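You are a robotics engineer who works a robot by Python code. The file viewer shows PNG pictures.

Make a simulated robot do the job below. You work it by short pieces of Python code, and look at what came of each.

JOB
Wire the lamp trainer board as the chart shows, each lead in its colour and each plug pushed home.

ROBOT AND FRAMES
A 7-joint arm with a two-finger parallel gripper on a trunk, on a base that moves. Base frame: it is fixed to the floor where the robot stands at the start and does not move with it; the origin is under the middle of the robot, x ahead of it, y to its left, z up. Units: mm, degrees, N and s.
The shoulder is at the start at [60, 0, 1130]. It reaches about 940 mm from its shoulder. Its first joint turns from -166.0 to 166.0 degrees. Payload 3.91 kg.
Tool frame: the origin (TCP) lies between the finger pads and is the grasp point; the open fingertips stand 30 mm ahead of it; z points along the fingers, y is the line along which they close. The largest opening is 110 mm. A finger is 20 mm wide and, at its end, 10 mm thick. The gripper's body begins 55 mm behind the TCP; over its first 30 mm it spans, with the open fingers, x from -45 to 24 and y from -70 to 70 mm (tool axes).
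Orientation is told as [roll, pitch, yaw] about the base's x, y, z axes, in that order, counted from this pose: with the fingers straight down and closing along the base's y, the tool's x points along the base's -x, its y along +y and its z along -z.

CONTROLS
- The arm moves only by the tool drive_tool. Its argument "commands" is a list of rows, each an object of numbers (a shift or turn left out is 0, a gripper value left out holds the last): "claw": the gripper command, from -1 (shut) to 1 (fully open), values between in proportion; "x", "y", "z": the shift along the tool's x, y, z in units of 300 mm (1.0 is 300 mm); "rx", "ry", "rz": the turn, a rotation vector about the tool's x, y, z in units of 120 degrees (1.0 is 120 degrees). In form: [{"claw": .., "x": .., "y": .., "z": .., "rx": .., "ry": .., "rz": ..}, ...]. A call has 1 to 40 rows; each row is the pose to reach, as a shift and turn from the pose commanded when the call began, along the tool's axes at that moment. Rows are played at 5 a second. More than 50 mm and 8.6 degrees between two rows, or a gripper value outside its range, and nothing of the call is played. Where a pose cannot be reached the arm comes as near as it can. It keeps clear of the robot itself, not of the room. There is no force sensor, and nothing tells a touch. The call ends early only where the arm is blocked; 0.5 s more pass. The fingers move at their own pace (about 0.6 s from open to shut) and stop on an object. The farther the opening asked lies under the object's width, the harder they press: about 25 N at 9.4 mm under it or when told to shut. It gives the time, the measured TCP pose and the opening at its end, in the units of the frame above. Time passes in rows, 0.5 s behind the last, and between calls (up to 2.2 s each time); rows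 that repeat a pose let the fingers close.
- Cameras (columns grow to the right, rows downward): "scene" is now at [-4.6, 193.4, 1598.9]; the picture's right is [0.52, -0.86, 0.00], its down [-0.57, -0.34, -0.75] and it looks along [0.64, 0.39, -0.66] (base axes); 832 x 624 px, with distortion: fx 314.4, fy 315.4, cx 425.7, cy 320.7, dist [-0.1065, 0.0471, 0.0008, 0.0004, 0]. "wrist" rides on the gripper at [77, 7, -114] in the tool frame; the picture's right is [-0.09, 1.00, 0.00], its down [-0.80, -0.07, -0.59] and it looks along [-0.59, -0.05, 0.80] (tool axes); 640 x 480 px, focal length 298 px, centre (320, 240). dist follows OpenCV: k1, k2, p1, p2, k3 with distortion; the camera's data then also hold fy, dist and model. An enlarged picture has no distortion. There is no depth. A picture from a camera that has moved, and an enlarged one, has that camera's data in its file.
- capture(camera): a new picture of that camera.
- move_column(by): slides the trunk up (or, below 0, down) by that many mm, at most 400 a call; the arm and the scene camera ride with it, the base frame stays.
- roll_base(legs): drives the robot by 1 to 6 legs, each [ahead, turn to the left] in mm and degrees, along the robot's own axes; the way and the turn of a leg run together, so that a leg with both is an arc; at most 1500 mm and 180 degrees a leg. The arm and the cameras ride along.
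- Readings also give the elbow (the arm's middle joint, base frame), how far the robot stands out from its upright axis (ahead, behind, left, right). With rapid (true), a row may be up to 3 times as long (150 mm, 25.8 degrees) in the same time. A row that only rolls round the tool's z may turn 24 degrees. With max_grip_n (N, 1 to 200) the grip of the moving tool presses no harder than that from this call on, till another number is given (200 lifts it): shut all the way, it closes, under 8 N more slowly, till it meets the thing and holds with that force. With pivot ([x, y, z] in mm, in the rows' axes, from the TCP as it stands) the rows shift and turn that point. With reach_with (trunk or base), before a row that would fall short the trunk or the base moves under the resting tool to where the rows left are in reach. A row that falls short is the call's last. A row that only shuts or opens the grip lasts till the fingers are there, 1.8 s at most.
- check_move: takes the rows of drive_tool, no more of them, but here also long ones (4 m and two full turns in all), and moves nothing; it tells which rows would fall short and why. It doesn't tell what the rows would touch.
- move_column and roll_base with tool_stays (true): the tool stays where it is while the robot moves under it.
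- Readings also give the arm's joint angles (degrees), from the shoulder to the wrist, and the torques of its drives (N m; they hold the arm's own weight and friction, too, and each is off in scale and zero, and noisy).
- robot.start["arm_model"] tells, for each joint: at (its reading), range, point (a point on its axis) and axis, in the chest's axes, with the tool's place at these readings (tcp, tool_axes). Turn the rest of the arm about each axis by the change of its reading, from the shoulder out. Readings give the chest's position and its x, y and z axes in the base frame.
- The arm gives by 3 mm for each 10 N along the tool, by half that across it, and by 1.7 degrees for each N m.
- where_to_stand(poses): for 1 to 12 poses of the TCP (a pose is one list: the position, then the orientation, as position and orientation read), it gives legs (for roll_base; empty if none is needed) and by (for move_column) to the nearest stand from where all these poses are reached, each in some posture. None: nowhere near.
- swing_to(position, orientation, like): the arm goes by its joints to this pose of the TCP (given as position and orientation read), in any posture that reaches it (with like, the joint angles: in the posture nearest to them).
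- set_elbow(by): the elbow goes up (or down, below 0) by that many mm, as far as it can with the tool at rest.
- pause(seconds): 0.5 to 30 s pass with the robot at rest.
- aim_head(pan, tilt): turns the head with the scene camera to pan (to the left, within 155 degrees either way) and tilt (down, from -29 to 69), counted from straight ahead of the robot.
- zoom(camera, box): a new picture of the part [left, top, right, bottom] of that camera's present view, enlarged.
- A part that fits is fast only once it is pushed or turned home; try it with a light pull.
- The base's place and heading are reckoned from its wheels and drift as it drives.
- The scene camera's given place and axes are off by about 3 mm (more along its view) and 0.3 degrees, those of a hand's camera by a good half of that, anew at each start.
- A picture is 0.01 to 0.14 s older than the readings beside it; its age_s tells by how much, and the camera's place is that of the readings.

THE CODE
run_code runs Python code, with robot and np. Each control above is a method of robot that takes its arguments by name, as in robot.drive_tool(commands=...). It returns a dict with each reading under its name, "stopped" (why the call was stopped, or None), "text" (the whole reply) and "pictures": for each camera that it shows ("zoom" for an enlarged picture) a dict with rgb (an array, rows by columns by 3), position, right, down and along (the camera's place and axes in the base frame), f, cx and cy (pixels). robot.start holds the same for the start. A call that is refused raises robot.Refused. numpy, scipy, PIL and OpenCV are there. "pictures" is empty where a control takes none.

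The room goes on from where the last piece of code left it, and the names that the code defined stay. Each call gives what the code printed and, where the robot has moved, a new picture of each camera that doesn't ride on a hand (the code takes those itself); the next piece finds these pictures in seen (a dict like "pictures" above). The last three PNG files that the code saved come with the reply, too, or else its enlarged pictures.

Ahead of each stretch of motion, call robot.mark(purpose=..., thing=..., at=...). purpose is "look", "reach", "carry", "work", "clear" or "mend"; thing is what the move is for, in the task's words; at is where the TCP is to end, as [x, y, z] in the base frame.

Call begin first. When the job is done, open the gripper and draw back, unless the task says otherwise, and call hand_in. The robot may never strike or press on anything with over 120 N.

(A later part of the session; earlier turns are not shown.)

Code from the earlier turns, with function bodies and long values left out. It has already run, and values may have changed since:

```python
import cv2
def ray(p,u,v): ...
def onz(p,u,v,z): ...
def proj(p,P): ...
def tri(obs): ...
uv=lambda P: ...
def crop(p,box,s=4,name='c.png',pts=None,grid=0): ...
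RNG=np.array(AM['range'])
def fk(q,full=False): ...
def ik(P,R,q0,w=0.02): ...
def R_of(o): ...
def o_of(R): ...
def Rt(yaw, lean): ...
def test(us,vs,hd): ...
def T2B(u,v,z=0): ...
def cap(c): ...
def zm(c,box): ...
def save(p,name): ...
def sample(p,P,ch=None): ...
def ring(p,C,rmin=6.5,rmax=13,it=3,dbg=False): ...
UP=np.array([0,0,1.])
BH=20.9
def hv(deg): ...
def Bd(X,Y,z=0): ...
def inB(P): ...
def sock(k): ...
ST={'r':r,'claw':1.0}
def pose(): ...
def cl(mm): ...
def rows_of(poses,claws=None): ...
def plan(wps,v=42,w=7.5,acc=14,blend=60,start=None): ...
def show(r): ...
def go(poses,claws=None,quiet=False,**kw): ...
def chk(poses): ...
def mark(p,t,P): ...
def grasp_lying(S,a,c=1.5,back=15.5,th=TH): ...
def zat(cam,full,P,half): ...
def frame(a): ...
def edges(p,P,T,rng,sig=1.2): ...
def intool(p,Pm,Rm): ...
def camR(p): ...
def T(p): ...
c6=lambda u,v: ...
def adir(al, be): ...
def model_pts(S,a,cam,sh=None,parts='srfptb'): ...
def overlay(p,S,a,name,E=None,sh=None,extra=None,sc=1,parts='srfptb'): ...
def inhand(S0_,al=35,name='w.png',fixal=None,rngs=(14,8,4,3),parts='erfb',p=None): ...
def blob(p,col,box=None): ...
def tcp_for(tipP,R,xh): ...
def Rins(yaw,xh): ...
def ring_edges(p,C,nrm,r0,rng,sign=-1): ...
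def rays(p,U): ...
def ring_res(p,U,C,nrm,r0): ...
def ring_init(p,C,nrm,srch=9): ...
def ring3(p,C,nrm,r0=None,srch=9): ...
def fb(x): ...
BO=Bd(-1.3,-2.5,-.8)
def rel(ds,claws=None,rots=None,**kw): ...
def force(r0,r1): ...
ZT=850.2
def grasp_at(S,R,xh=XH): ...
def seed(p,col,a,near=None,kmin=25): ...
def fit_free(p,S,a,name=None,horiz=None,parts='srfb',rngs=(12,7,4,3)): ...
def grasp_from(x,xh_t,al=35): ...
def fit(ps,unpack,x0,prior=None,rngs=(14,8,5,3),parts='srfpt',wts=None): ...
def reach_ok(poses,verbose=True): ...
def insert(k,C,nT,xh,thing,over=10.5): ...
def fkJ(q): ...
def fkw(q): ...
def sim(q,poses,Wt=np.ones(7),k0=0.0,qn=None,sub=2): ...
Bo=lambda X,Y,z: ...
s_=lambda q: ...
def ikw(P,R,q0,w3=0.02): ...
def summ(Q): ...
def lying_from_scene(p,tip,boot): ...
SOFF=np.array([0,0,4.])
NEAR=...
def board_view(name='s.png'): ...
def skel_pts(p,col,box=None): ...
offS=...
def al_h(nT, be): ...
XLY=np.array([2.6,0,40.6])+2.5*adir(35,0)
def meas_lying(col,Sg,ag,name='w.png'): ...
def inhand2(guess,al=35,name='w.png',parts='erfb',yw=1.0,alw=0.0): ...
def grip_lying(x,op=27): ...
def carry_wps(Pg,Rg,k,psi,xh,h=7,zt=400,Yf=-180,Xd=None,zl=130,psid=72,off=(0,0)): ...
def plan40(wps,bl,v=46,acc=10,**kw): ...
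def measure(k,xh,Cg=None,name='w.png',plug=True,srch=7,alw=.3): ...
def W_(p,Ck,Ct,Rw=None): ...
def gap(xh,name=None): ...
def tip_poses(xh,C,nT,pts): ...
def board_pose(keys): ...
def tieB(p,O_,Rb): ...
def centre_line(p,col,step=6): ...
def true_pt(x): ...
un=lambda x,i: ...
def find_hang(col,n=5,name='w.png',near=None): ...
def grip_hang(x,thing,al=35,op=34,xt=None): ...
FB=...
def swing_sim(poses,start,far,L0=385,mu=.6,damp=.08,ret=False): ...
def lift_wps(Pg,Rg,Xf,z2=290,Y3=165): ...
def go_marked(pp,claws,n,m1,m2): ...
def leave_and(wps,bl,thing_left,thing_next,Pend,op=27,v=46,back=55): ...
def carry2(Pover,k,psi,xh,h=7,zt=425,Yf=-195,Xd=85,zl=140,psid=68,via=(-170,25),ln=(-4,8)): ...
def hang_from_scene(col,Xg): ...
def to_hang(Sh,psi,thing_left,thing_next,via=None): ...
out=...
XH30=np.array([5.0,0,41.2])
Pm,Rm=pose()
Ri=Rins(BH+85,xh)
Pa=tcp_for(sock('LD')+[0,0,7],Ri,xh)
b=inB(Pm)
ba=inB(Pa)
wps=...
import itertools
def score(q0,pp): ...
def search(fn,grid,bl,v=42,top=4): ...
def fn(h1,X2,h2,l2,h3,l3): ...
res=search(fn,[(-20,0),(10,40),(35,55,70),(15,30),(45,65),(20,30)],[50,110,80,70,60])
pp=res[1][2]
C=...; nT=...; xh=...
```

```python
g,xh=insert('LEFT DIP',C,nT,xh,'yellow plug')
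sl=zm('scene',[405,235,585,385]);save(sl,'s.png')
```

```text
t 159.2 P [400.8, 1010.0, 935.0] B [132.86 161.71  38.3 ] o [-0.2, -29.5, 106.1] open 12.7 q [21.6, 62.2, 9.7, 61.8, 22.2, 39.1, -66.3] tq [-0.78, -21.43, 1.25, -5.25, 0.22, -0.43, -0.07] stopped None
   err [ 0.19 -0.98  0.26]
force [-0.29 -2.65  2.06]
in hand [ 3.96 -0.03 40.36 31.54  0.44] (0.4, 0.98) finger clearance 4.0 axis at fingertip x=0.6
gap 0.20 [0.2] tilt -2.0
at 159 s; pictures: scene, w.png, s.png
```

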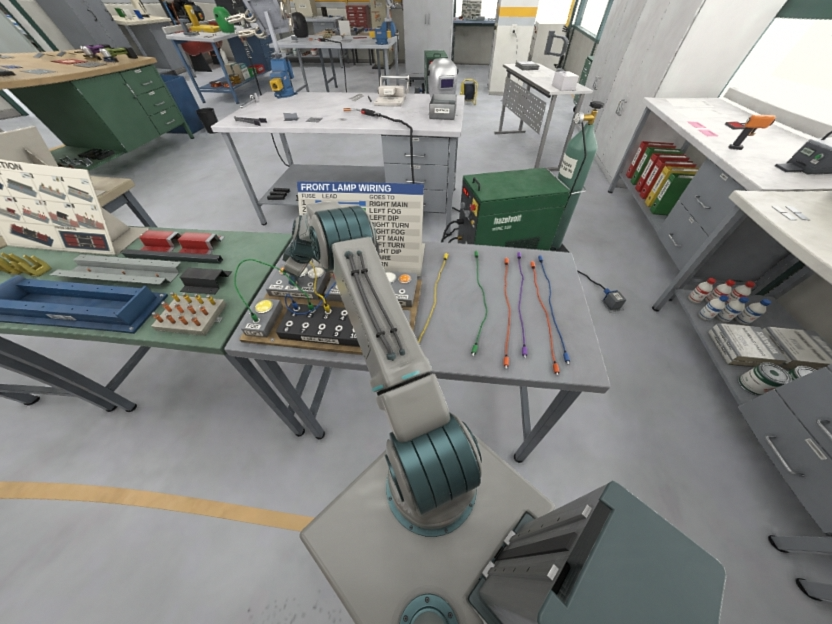

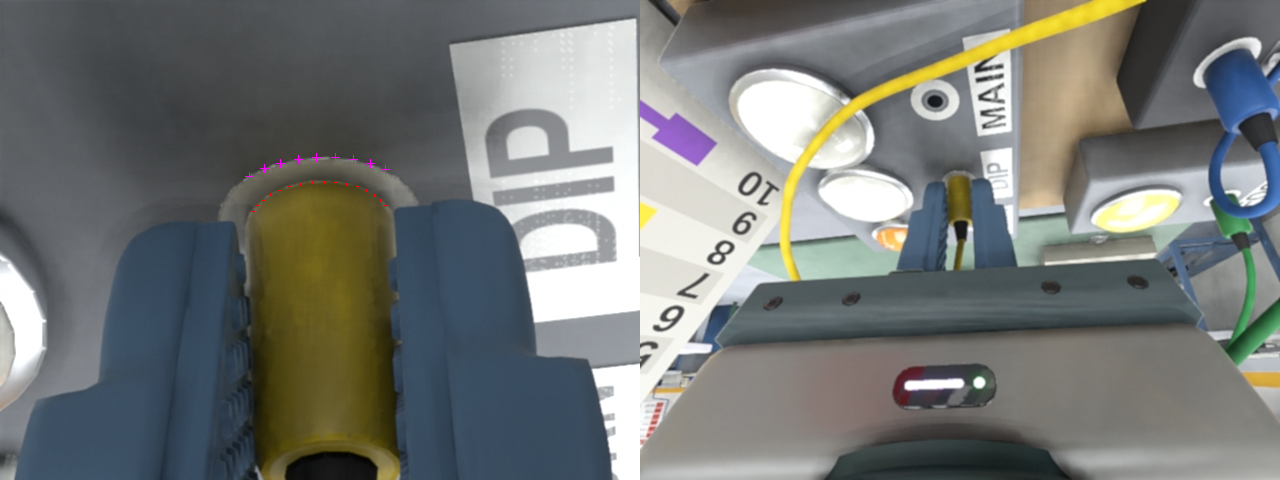

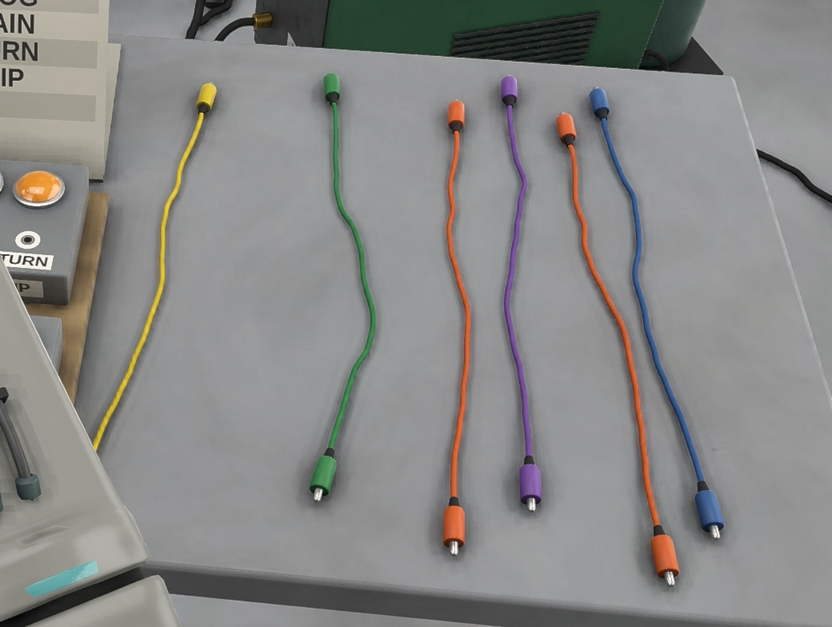

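```python
def pre_lying(key):
    Sg,ag=NEAR[key];Sg=Sg+Bd(3,-2,-2)-BO
    Rg=Rt(np.degrees(np.arctan2(-ag[1],-ag[0])),-55);Pg=Sg-Rg@XLY
    return Sg,ag,Pg,Rg,Pg+22*UP-6*ag
Sg,ag,Pg,Rg,Pre=pre_lying('o2');Pm,Rm=pose();b=inB(Pm)
wps=[(Bd(b[0]-50,b[1]-5,215),Rm),(Bd(-200,110,215),Rt(BH+45,-5)),(Pre+[0,0,70],Rg),(Pre,Rg)]
if leave_and(wps,[60,150,50],'yellow plug in LEFT DIP','orange lead, first plug',Pg,back=65):
    x,nT=meas_lying('orange',Sg,ag);sb=zm('scene',[215,235,425,385]);save(sb,'s.png')
```

```text
min [ 22.  29. -32.  62.  -3.  39. -67.] max [ 64.  70.  10.  96.  22.  91. -34.] end [ 64.  70. -31.  72.  -1.  89. -37.] maxstep [4. 5. 3. 5. 2. 3. 5.]
32 rows: every row is in reach
t 166.8 P [523.6, 207.6, 897.6] B [-660.55   -9.82    0.9 ] o [0.2, 55.0, 22.8] open 27.4 q [64.0, 70.2, -31.3, 72.8, -0.9, 88.1, -37.7] tq [-0.41, -20.39, -5.44, -2.51, -0.55, 0.77, -0.07] stopped None
   err [-1.92  0.5  -0.76]
plug [-11.02  -3.    59.13  35.12  -0.76] dR 0.01 (0.23, 0.97) world [-664.74  -51.82  -42.05] vs guess [-1.82 -0.4  -0.55]
at 167 s; pictures: scene, w.png, s.png
```

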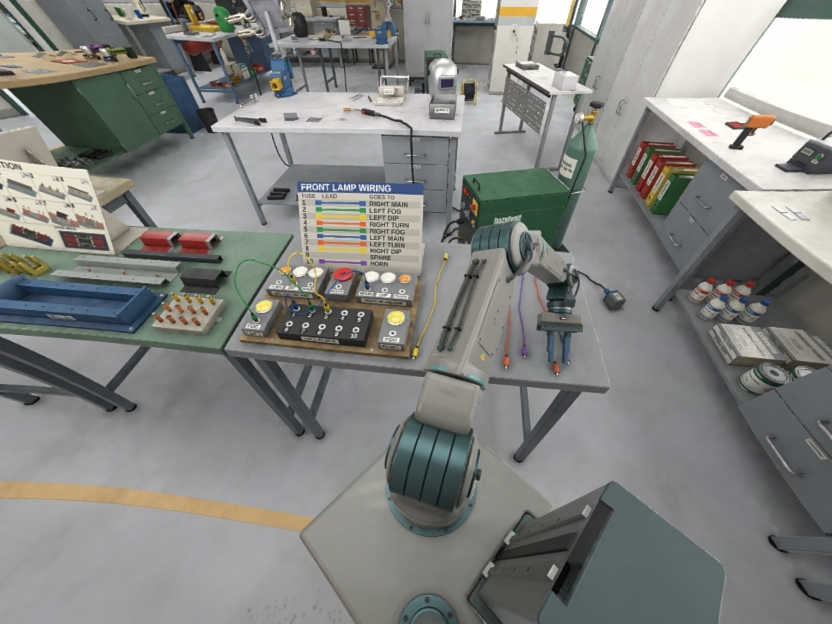

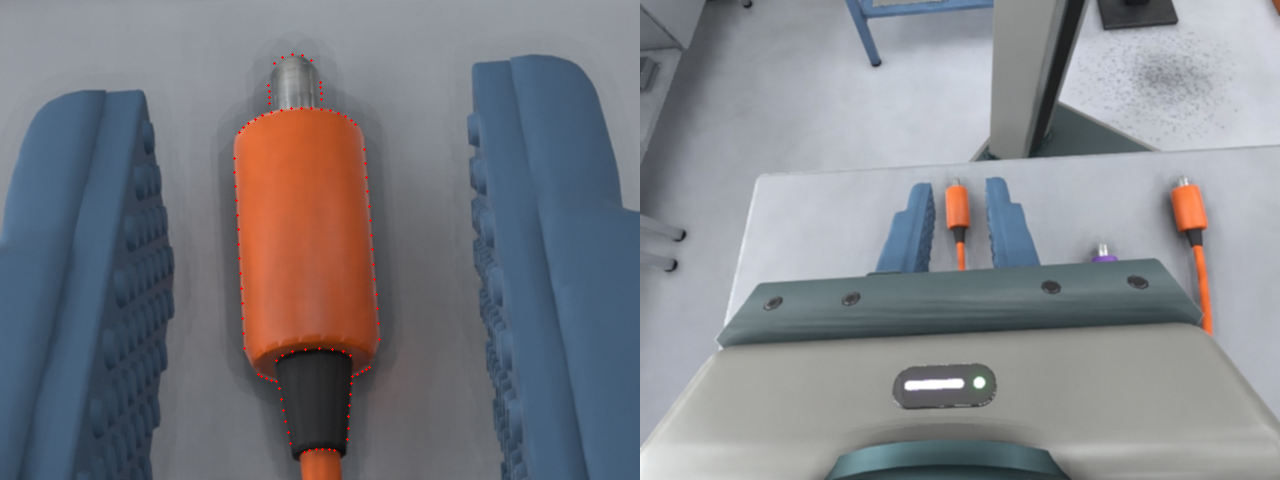

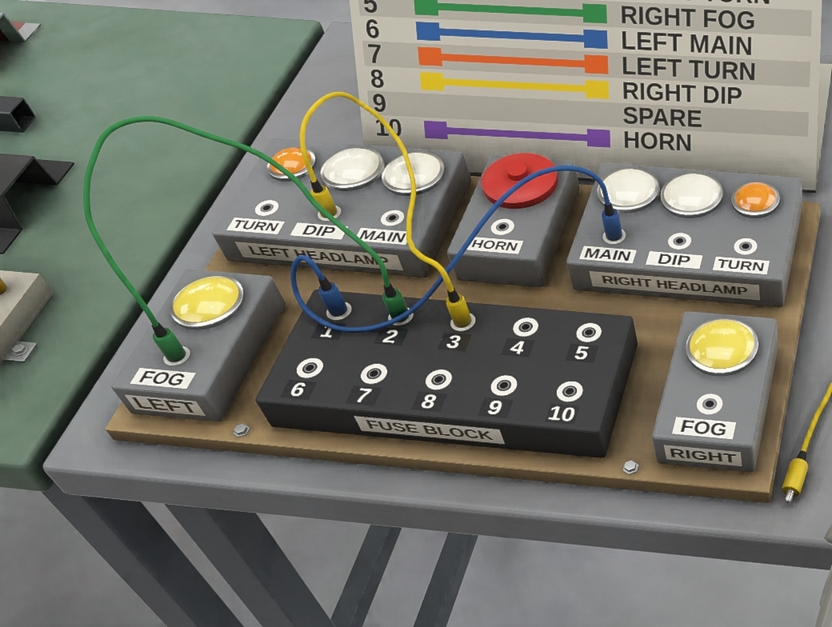

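```python
def pick_and_raise(x,key,thing,k,z2=262,Y3=190,z3=285):
    xh=grip_lying(x);Pm,Rm=pose()
    if not(ST['q'][1]>.7 and 11.5<ST['r']['opening']<13.5): print('check the grip');return xh
    b=inB(Pm);Xf=(FB[key][0]+b[0])/2
    w1=[(Pm+[0,0,45],Rm),(Bd(b[0],max(b[1]-25,0),z2),Rt(BH,-25)),(Bd(Xf,Y3,z3),Rt(BH,12))]
    p1=plan40(w1,[40,45],v=42);summ(sim(ST['r']['joint angles'],p1))
    mark('carry',thing,sock(k)+[0,0,50])
    if reach_ok(p1): go(p1)
    Wf=cap('wrist');S=cap('scene');Pm,Rm=pose();s=zm('scene',[440,190,620,385]);save(np.hstack([Wf['rgb'],cv2.resize(s['rgb'],(640,480))]),'s.png');ST['W']=Wf
    return xh
xh=pick_and_raise(x,'o2','orange lead, first plug to fuse 7','7')
```

```text
t 168.4 P [521.6, 202.4, 875.9] B [-664.7   -13.54  -20.8 ] o [0.4, 54.9, 23.3] open 12.9 q [64.5, 72.1, -30.8, 72.5, -0.8, 86.2, -37.4] tq [0.03, -20.05, -5.66, -2.7, -0.58, 0.88, -0.09] stopped None
   err [ 1.55 -1.06  0.09]
in hand [ 3.48 -0.16 43.56 35.08 -0.32] (0.24, 0.98) finger clearance 5.8 axis at fingertip x=-2.8
  min [ 63.  35. -35.  62.  -2.  72. -44.] max [ 68.  72. -27.  82.  25.  88. -38.] end [ 68.  40. -27.  62.  25.  72. -41.] maxstep [1. 6. 2. 4. 4. 3. 1.]
17 rows: every row is in reach
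t 172.3 P [706.1, 284.3, 1181.0] B [-654.    188.04  284.3 ] o [-0.2, -12.2, 21.0] open 12.9 q [67.6, 38.9, -26.4, 64.2, 24.4, 70.8, -41.0] tq [-0.84, -18.25, -2.64, -5.47, 0.21, -0.22, -0.08] stopped None
   err [-2.84  1.94 -0.7 ]
at 173 s; pictures: scene, w.png, s.png
```

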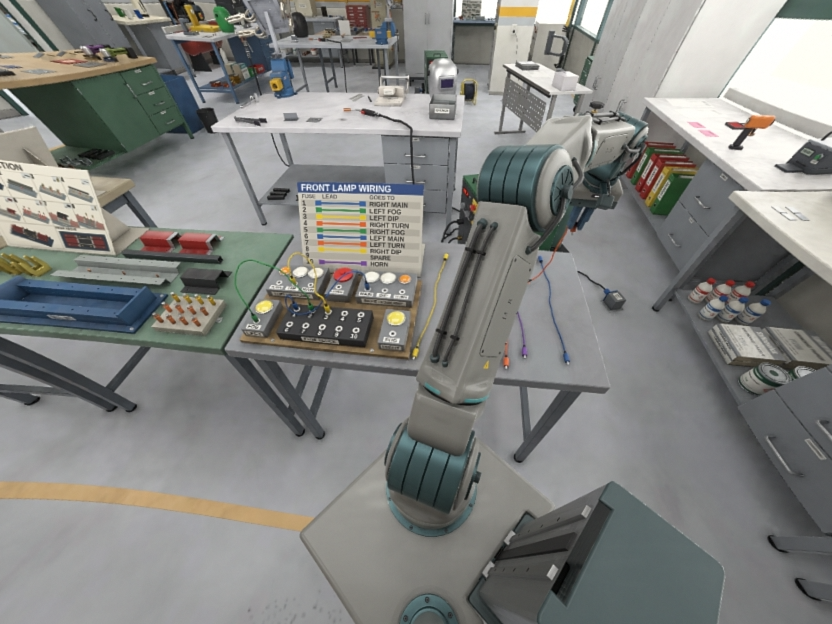

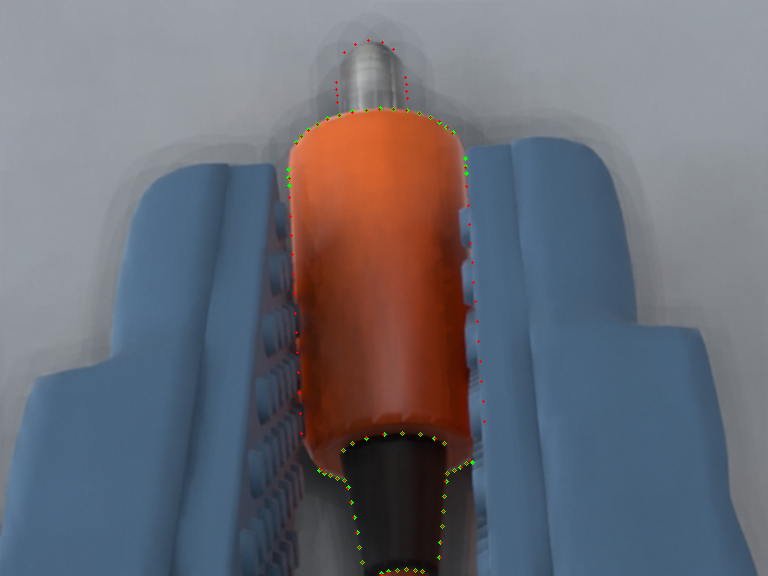

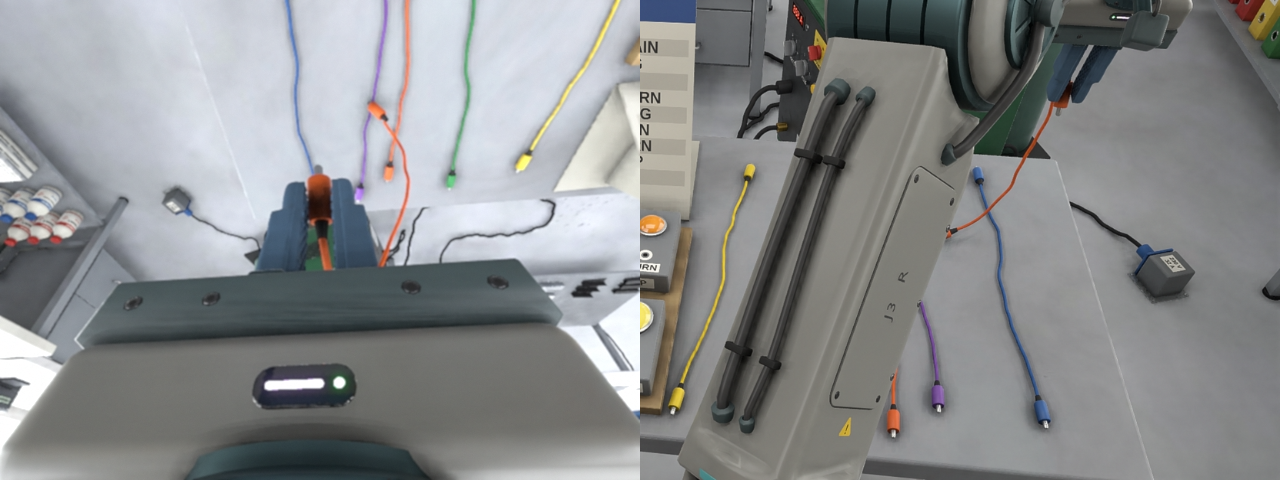

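```python
tp=inB(onz(ST['W'],377,111,ZT+15));print(tp)
def carry3(tp,k,psi,xh,**kw):
    wps,bl=carry2((tp[0]+25,tp[1]-50),k,psi,xh,**kw)
    return [(Bd(tp[0],tp[1]-42,335),Rt(BH,12))]+wps,[25]+bl
wps,bl=carry3(tp,'7',60,xh,Xd=95);pp=plan40(wps,bl,v=42,acc=9);Q=sim(ST['r']['joint angles'],pp);summ(Q)
if reach_ok(pp) and Q[:,1].min()>4 and len(pp)<=40:
    mark('carry','orange lead, first plug to fuse 7',pp[-1][0])
    go(pp);C,nT,xh=measure('7',xh);sb=zm('scene',[215,235,425,435]);save(sb,'s.png')
```

```text
[-576.41  291.89  -31.5 ]
  min [-11.   7. -27.  38.  -2.  -8. -41.] max [ 68.  45.  24. 123.  24.  93.   8.] end [ 30.  37.  23. 121.   2.  -8. -25.] maxstep [13.  7.  9. 12.  4. 11.  8.]
38 rows: every row is in reach
t 182.1 P [273.4, 852.3, 952.8] B [ 30.98 -13.57  56.1 ] o [0.6, -34.8, 80.9] open 12.9 q [29.9, 36.4, 23.0, 121.2, 1.9, -7.9, -24.6] tq [-0.16, -14.39, 2.1, -3.55, -0.02, -0.63, -0.07] stopped None
   err [-2.43 -0.68  1.68]
in hand [ 3.48 -0.03 43.6  35.46  0.18] (0.47, 1.0) finger clearance 5.8 axis at fingertip x=-2.9
ring [12.19 -3.44 57.46] (86, 0.041) board [-0.69  0.29  1.93] | tip height 6.61  off fwd 0.87 side -3.39 | tilt -0.6 0.7
at 185 s; pictures: scene, w.png, s.png
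```

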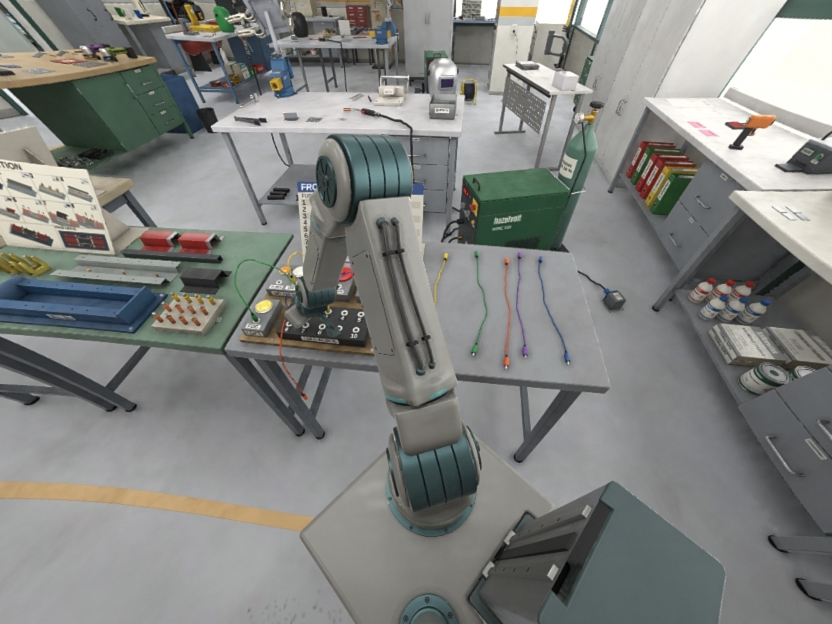

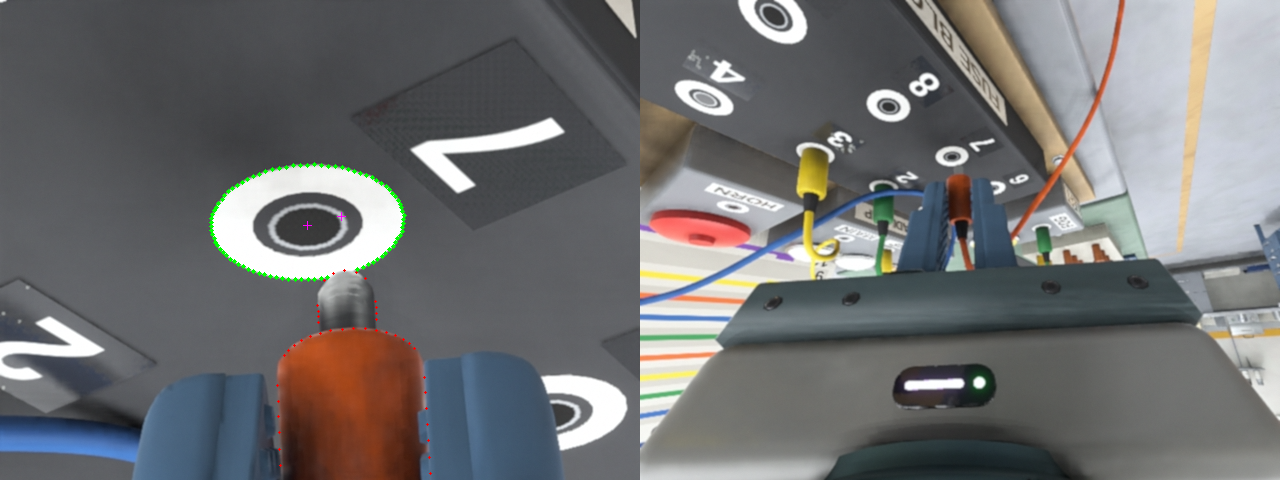

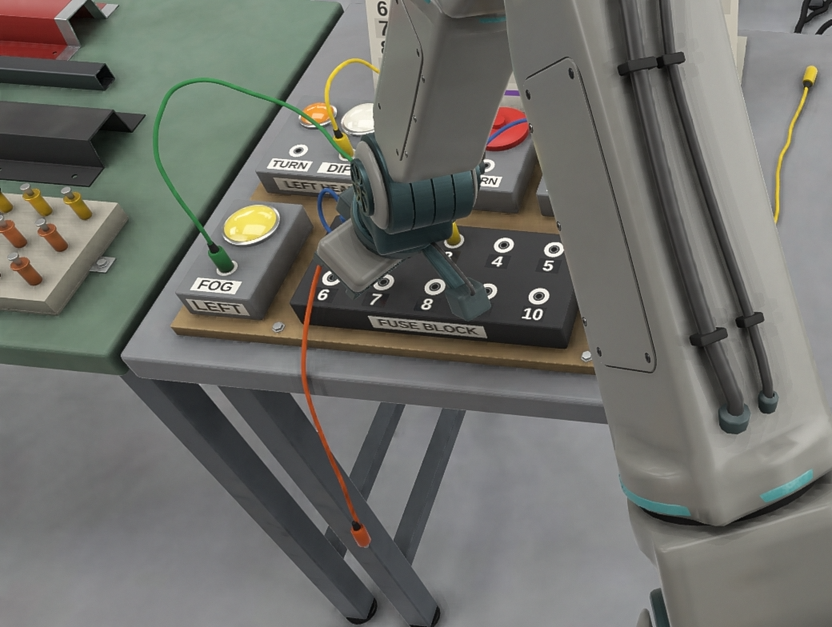

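```python
g,xh=insert('fuse 7',C,nT,xh,'orange plug')
def hang_from_scene(col,Xg,zg=-290):
    S=cap('scene');Sc=dict(S,position=S['position']-offS);Pg_=Bd(Xg,-98,zg)
    p=zat('scene',Sc,Pg_,54);p=dict(p,position=p['position']-offS)
    m=blob(p,col).astype(np.uint8);m=cv2.morphologyEx(m,cv2.MORPH_OPEN,cv2.getStructuringElement(cv2.MORPH_ELLIPSE,(15,15)))
    n_,lab,stt,cen=cv2.connectedComponentsWithStats(m)
    if n_<2: print('not seen');return None
    j=1+np.argmin(np.linalg.norm(cen[1:]-proj(p,Pg_)[0],axis=1));o_,d_=ray(p,*cen[j]);t=(-97-inB(o_)[1])/(d_@hv(BH));P=o_+t*d_-[0,0,13]
    print('hanging shoulder',inB(P),stt[j]);return P
Sh=hang_from_scene('orange',100)
```

```text
t 187.0 P [277.3, 852.0, 936.4] B [ 29.31 -10.03  39.7 ] o [0.4, -35.5, 81.0] open 12.9 q [30.1, 38.9, 22.7, 121.0, 1.1, -10.7, -24.9] tq [-0.32, -14.15, 1.95, -2.53, 0.05, -0.23, 0.0] stopped None
   err [ 0.43 -0.62  0.29]
force [ 0.92  2.   -0.39]
in hand [ 3.37 -0.03 43.67 36.53  0.19] (0.47, 0.95) finger clearance 5.6 axis at fingertip x=-3.4
gap 0.22 [0.22] tilt -1.1
hanging shoulder [ 107.42  -97.   -303.65] [394 286  33  34 754]
at 189 s; pictures: scene, w.png
```

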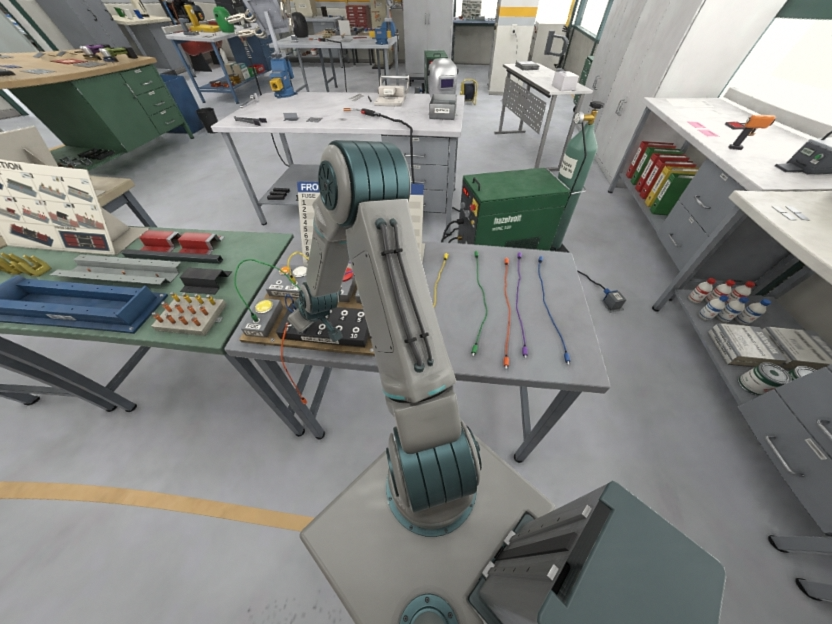

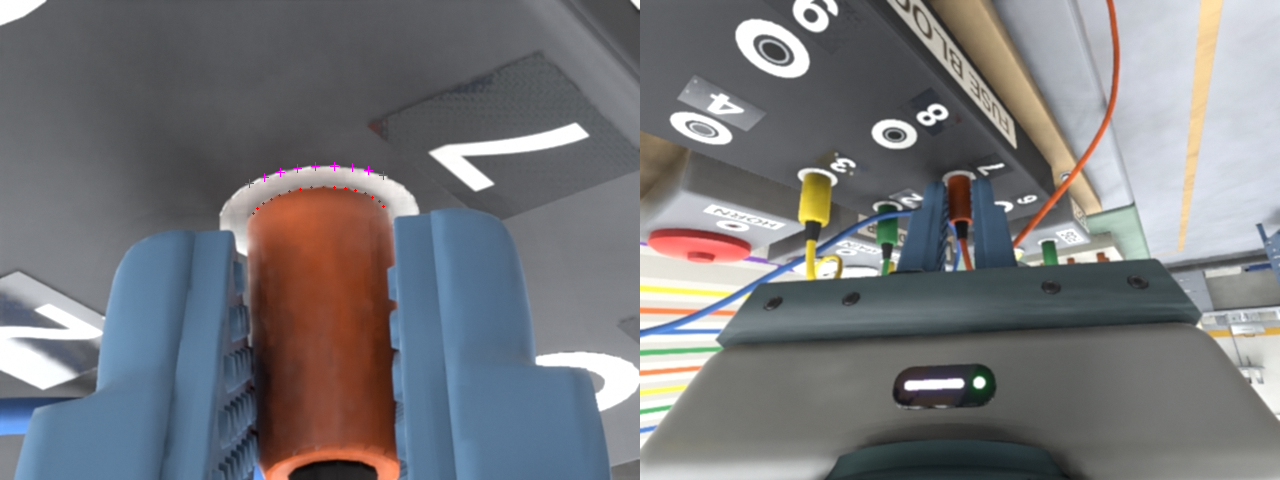

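```python
def to_hang(Sh,psi,lean=30,via=None):
    Pm,Rm=pose();Rh=Rt(BH+psi,lean);Ph=Sh-Rh@XH30;Pre=Ph-42*Rh[:,2]-14*hv(BH+psi);bp=inB(Pre);bm=inB(Pm);psi0=o_of(Rm)[2]-BH
    wps=[(Bd(bm[0]-35 if via is None else via,-90,115),Rt(BH+psi0*.75+psi*.25,32)),(Bd(bp[0]*.6+bm[0]*.4-15,-200,30),Rt(BH+psi0*.35+psi*.65,30)),(Bd(bp[0],bp[1]-28,bp[2]+60),Rh),(Pre,Rh)]
    return wps,[60,100,40],Ph
wps,bl,Ph=to_hang(Sh+[0,0,5],25)
if leave_and(wps,bl,'orange plug in fuse 7','orange lead, second plug',Ph,op=34):
    out=find_hang('orange',5);sb=zm('scene',[215,235,425,435]);save(sb,'s.png');print(inB(ST['r']['elbow']))
```

```text
min [-23.  21.  -6. 104.  -0. -28. -25.] max [ 37.  74.  29. 136.  50.  -6.  -2.] end [-17.  74.  -0. 104.  46. -28.  -2.] maxstep [16.  7. 11.  6. 11.  3.  4.]
20 rows: every row is in reach
t 195.3 P [131.1, 856.1, 673.1] B [  85.3  -145.15 -223.6 ] o [0.2, -29.9, 45.7] open 33.8 q [-15.8, 73.2, 1.1, 104.9, 47.0, -29.3, -3.7] tq [-0.04, -18.17, -0.54, -1.03, 0.04, -0.49, -0.11] stopped None
   err [-1.41 -1.03  0.49]
[-5.26  0.03 96.4  30.7  -1.95] (0.25, 1.0) [ 107.71  -97.54 -304.55]
[-5.26  0.03 96.37 30.66 -1.96] (0.26, 1.0) [ 107.7   -97.56 -304.52]
[-5.27  0.03 96.41 30.72 -1.95] (0.25, 1.0) [ 107.71  -97.53 -304.56]
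[-5.27  0.04 96.39 30.67 -1.94] (0.28, 1.0) [ 107.71  -97.55 -304.53]
[-5.27  0.03 96.38 30.63 -1.96] (0.25, 1.0) [ 107.7   -97.55 -304.52]
vertical would be 29.813799360448858
[  -8.34 -246.95  306.1 ]
at 195 s; pictures: scene, w.png, s.png
```

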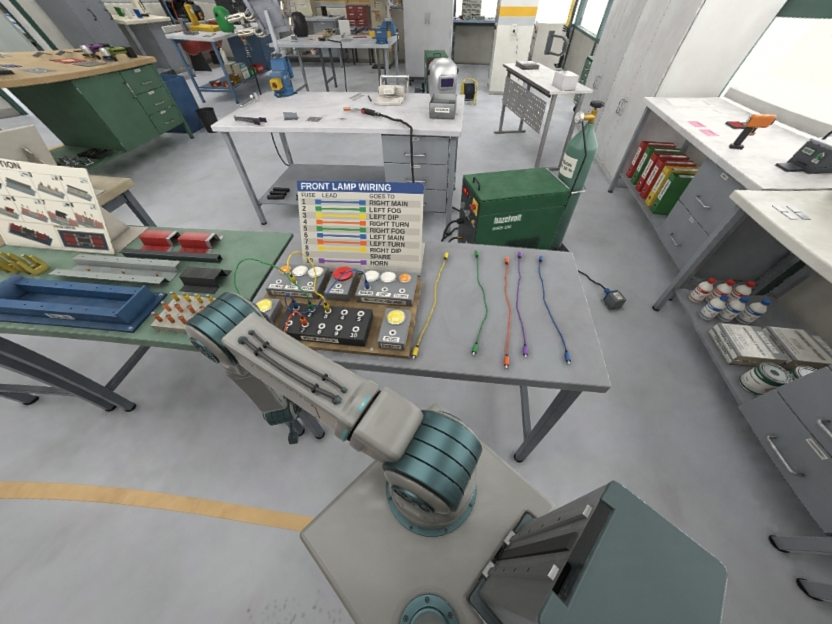

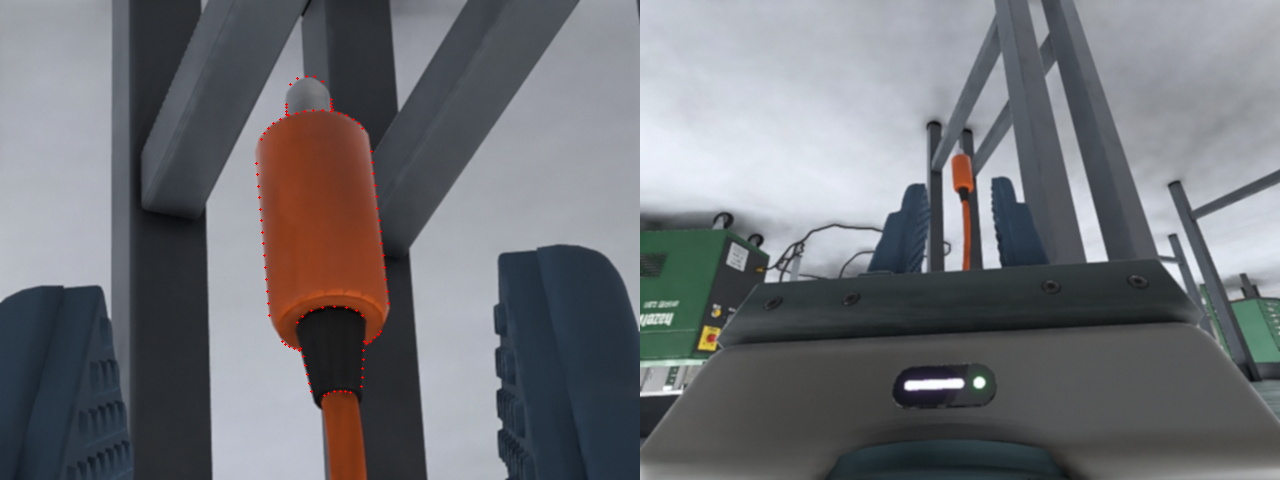

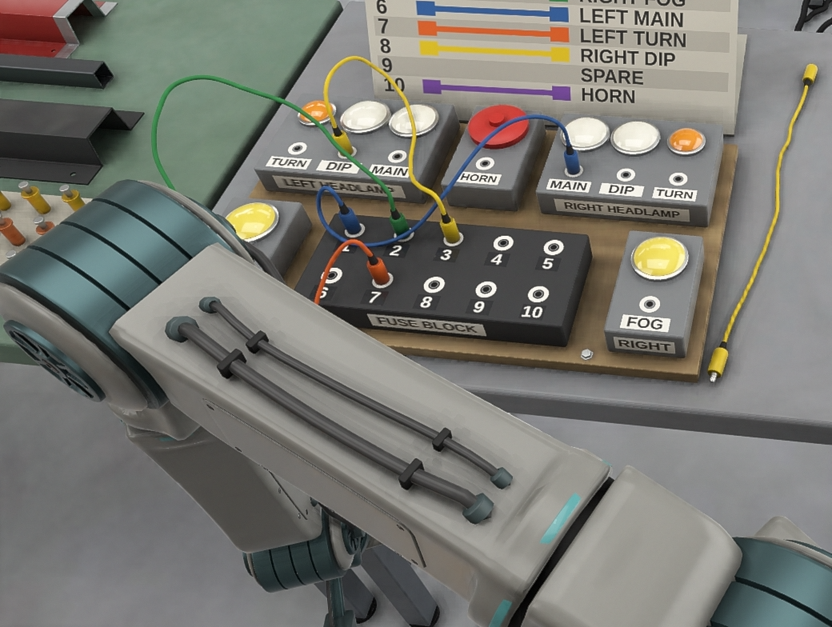

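```python
XH30=np.array([5.6,0,41.4])
xh=grip_hang(out[-1],'orange lead, second plug',al=30,xt=XH30)
Pm,Rm=pose();Ri=Rins(BH+68,xh);Pa=tcp_for(sock('LT')+[0,0,8],Ri,xh);b=inB(Pm);ba=inB(Pa)
def fn(X2,h2,l2,h3,l3):
    return [(Bd(b[0]-10,-178,b[2]+70),Rt(BH+35,30)),(Bd(X2,-165,120),Rt(BH+h2,l2)),(Bd(45,-20,280),Rt(BH+h3,l3)),(Bd(115,130,265),Rt(BH+66,28)),(Bd(ba[0],ba[1],165),Ri),(Pa,Ri)]
res=search(fn,[(50,80),(45,60),(20,30),(55,65),(15,28)],[50,110,80,60,60])
```

```text
6 rows: every row is in reach
t 197.4 P [155.4, 883.8, 631.0] B [ 102.51 -112.57 -265.7 ] o [-1.8, -29.2, 46.7] open 12.7 q [-17.0, 80.3, -3.5, 93.4, 52.2, -22.6, -8.9] tq [-0.6, -18.53, -1.53, -1.43, 0.04, -0.5, -0.1] stopped None
   err [-0.61 -0.04 -0.01]
in hand [ 5.08 -0.08 40.99 29.94  0.11] (0.49, 0.97) finger clearance 5.3 axis at fingertip x=1.6
64 (80, 60, 30, 65, 28) 29  min [-17.  14. -11.  56.  22. -31. -46.] max [  8.  80.   3. 128.  51.  49.  -5.] end [  8.  63.  -5.  57.  30.  36. -46.] maxstep [3. 7. 3. 9. 4. 7. 3.]
64 (50, 60, 30, 65, 28) 29  min [-17.  13.  -5.  56.  19. -31. -42.] max [ 11.  80.   3. 132.  51.  48.  -5.] end [ 11.  63.  -0.  57.  23.  35. -42.] maxstep [3. 7. 2. 9. 4. 7. 3.]
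67 (80, 60, 20, 65, 15) 29  min [-29.  20. -30.  56.  21. -30. -52.] max [  4.  80.   3. 124.  51.  53.  -6.] end [  4.  64. -16.  57.  43.  39. -52.] maxstep [4. 7. 6. 7. 4. 8. 4.]
68 (50, 60, 20, 65, 28) 29  min [-23.  14. -21.  56.  23. -30. -50.] max [  5.  80.   3. 127.  51.  50.  -6.] end [  5.  63. -12.  57.  38.  38. -50.] maxstep [3. 7. 5. 9. 4. 8. 4.]
at 197 s; pictures: scene, w.png
```

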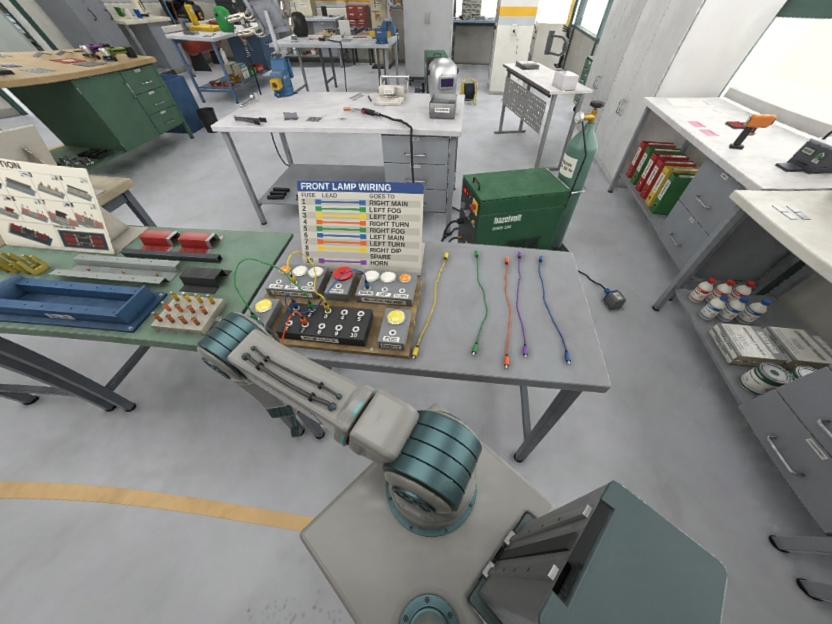

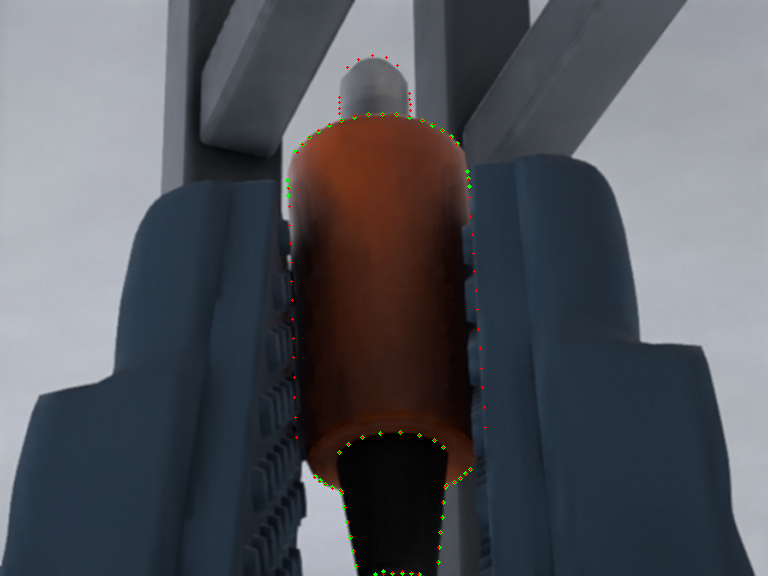

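```python
pp=res[0][2];mark('carry','orange lead, second plug to LEFT TURN',Pa)
if reach_ok(pp):
    go(pp);C,nT,xh=measure('LT',xh,alw=.1);sb=zm('scene',[215,215,425,385]);save(sb,'s.png')
```

```text
29 rows: every row is in reach
t 203.7 P [375.9, 1065.0, 953.3] B [193.12 158.07  56.6 ] o [0.0, -29.8, 89.0] open 12.7 q [7.9, 63.1, -6.2, 56.1, 30.0, 36.9, -45.2] tq [-0.11, -22.81, -1.06, -5.31, 0.21, -0.36, -0.03] stopped None
   err [-1.13  2.74  0.77]
in hand [ 5.03 -0.08 41.12 30.02  0.14] (0.48, 1.0) finger clearance 5.4 axis at fingertip x=1.5
ring [15.7  -1.73 55.47] (90, 0.022) board [0.42 0.57 0.66] | tip height 7.98  off fwd -2.09 side -1.69 | tilt -0.3 -0.0
at 204 s; pictures: scene, w.png, s.png
```

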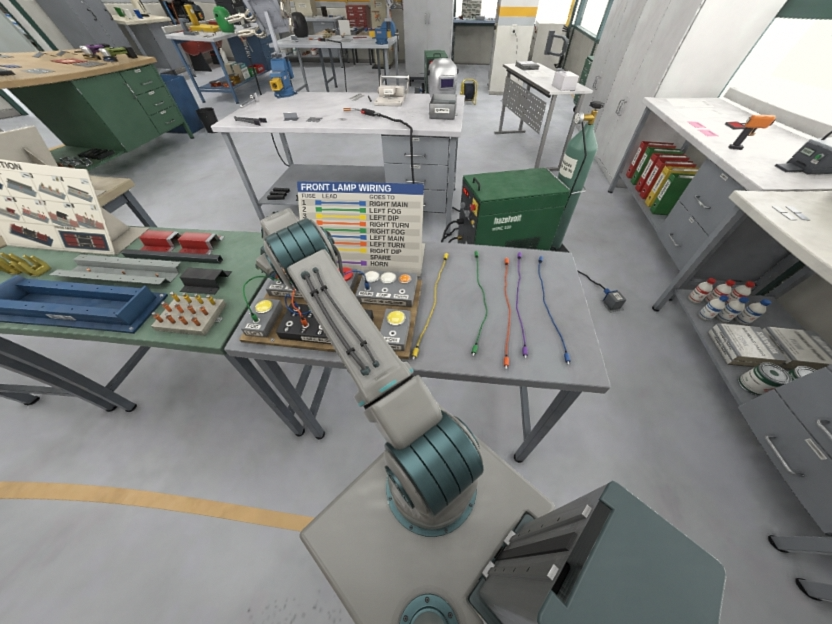

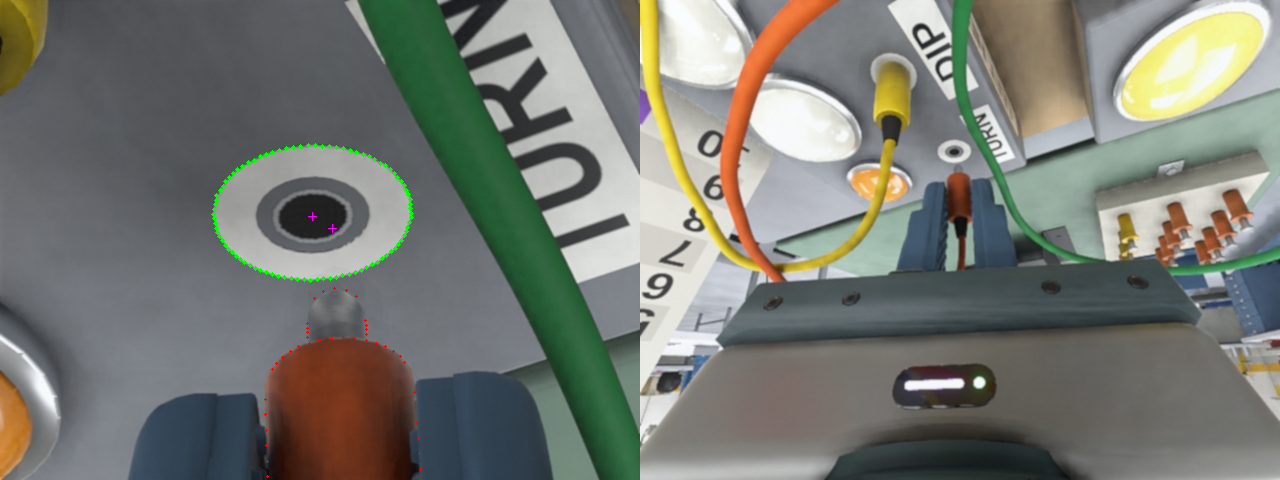

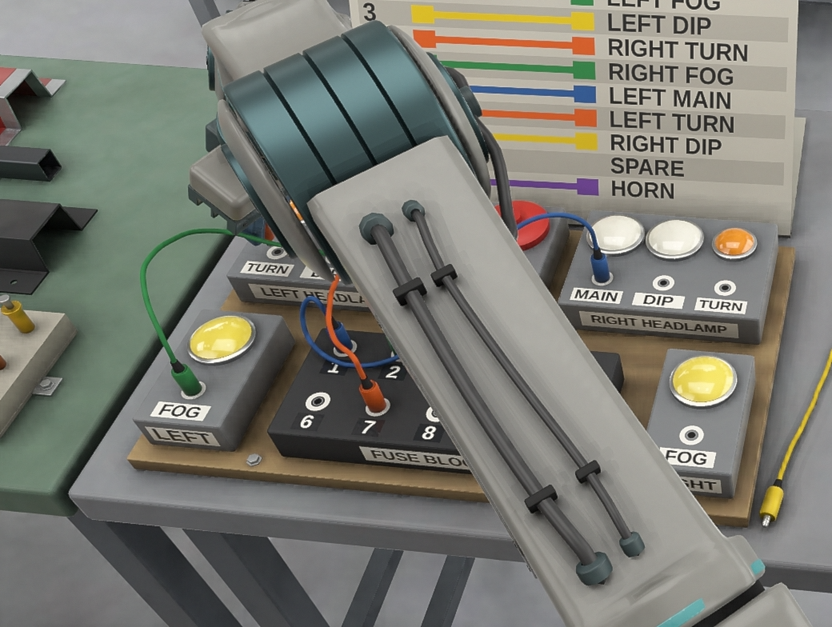

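```python
g,xh=insert('LEFT TURN',C,nT,xh,'orange plug')
sl=zm('scene',[405,235,585,385]);save(sl,'s.png')
```

```text
t 205.6 P [374.6, 1062.5, 936.4] B [191.25 155.96  39.7 ] o [-0.1, -30.0, 88.9] open 12.7 q [8.6, 64.2, -5.1, 56.9, 30.2, 34.9, -46.5] tq [0.31, -21.42, -1.65, -4.9, -0.07, -0.17, -0.07] stopped None
   err [-2.9  -0.39  1.16]
force [-0.84 -0.22  1.85]
in hand [ 5.13 -0.07 40.91 30.58  0.26] (0.5, 0.97) finger clearance 5.2 axis at fingertip x=1.6
gap -0.02 [-0.02] tilt -0.6
at 206 s; pictures: scene, w.png, s.png
```

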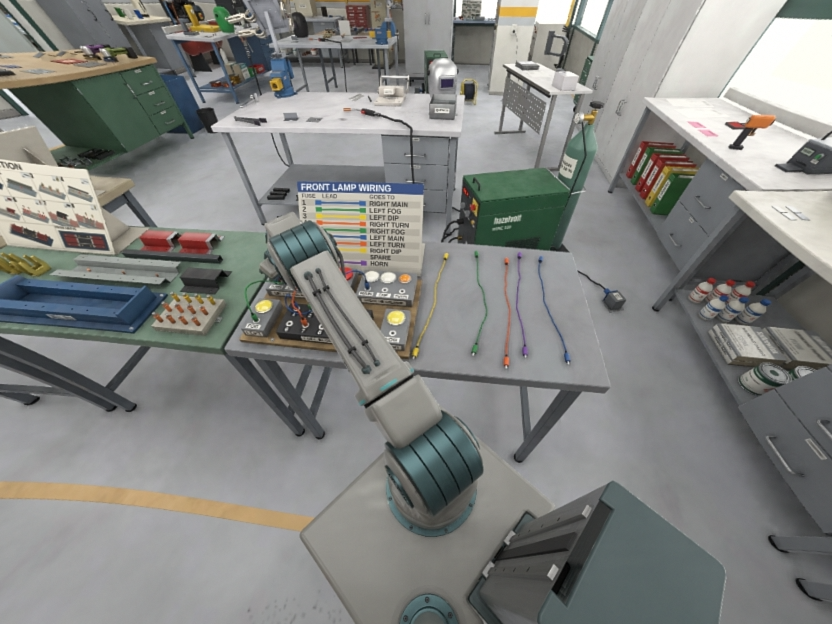

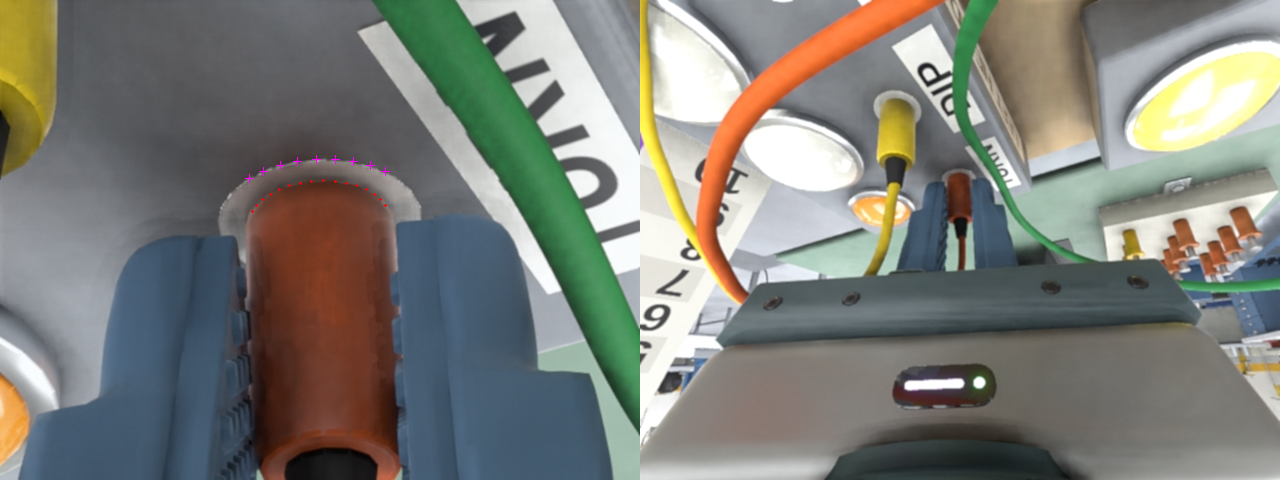

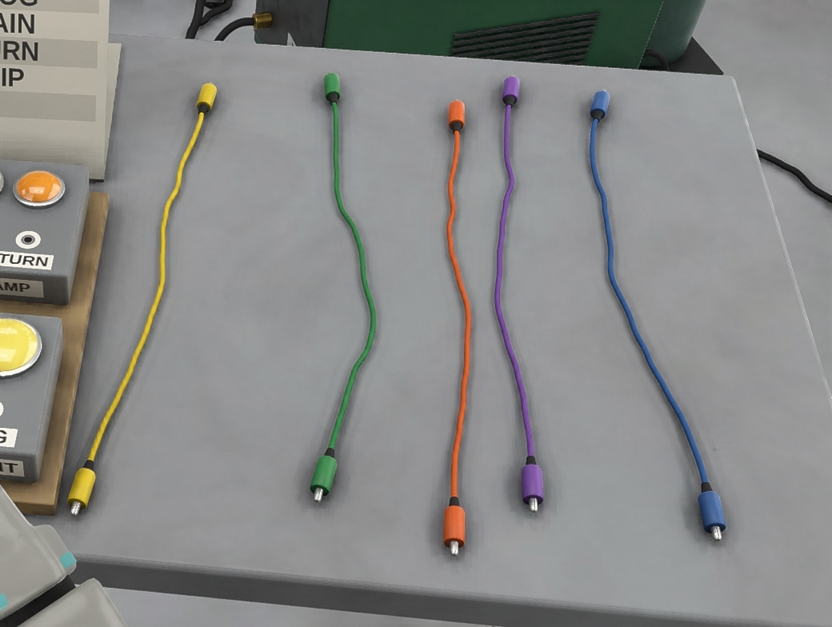

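```python
NEAR.update({k:lying_from_scene(sl,*v) for k,v in dict(y1=((76,516),(91,461)),g1=((317,501),(331,448)),o1=((454,555),(455,497)),p=((534,511),(531,456)),b1=((717,540),(705,482))).items()})
FB['b1']=inB(onz(sl,597,121,ZT+11)-SOFF)
Sg,ag,Pg,Rg,Pre=pre_lying('b1');Pm,Rm=pose();b=inB(Pm)
wps=[(Bd(b[0]-55,b[1]-20,250),Rm),(Bd(-150,90,250),Rt(BH+45,0)),(Pre+[0,0,80],Rg),(Pre,Rg)]
if leave_and(wps,[60,150,55],'orange plug in LEFT TURN','blue lead, first plug',Pg,back=75):
    x,nT=meas_lying('blue',Sg,ag);sb=zm('scene',[215,235,425,385]);save(sb,'s.png')
```

```text
min [  8.  26. -40.  52.   4.  34. -48.] max [ 68.  80.  -5.  96.  30. 101. -33.] end [ 68.  80. -38.  52.   6. 100. -42.] maxstep [5. 6. 3. 8. 2. 4. 2.]
34 rows: every row is in reach
t 213.4 P [578.0, 186.3, 899.9] B [-699.86   33.4     3.2 ] o [-0.6, 55.0, 20.1] open 27.6 q [67.5, 79.8, -38.8, 51.8, 6.0, 100.3, -41.7] tq [-0.25, -21.63, -5.32, -2.93, -0.57, 0.71, -0.08] stopped None
   err [2.63 0.24 1.54]
plug [-10.4   -2.12  63.21  35.16  -0.79] dR -0.05 (0.3, 0.97) world [-702.    -12.42  -41.56] vs guess [-3.02 -0.03 -0.06]
at 213 s; pictures: scene, w.png, s.png
```

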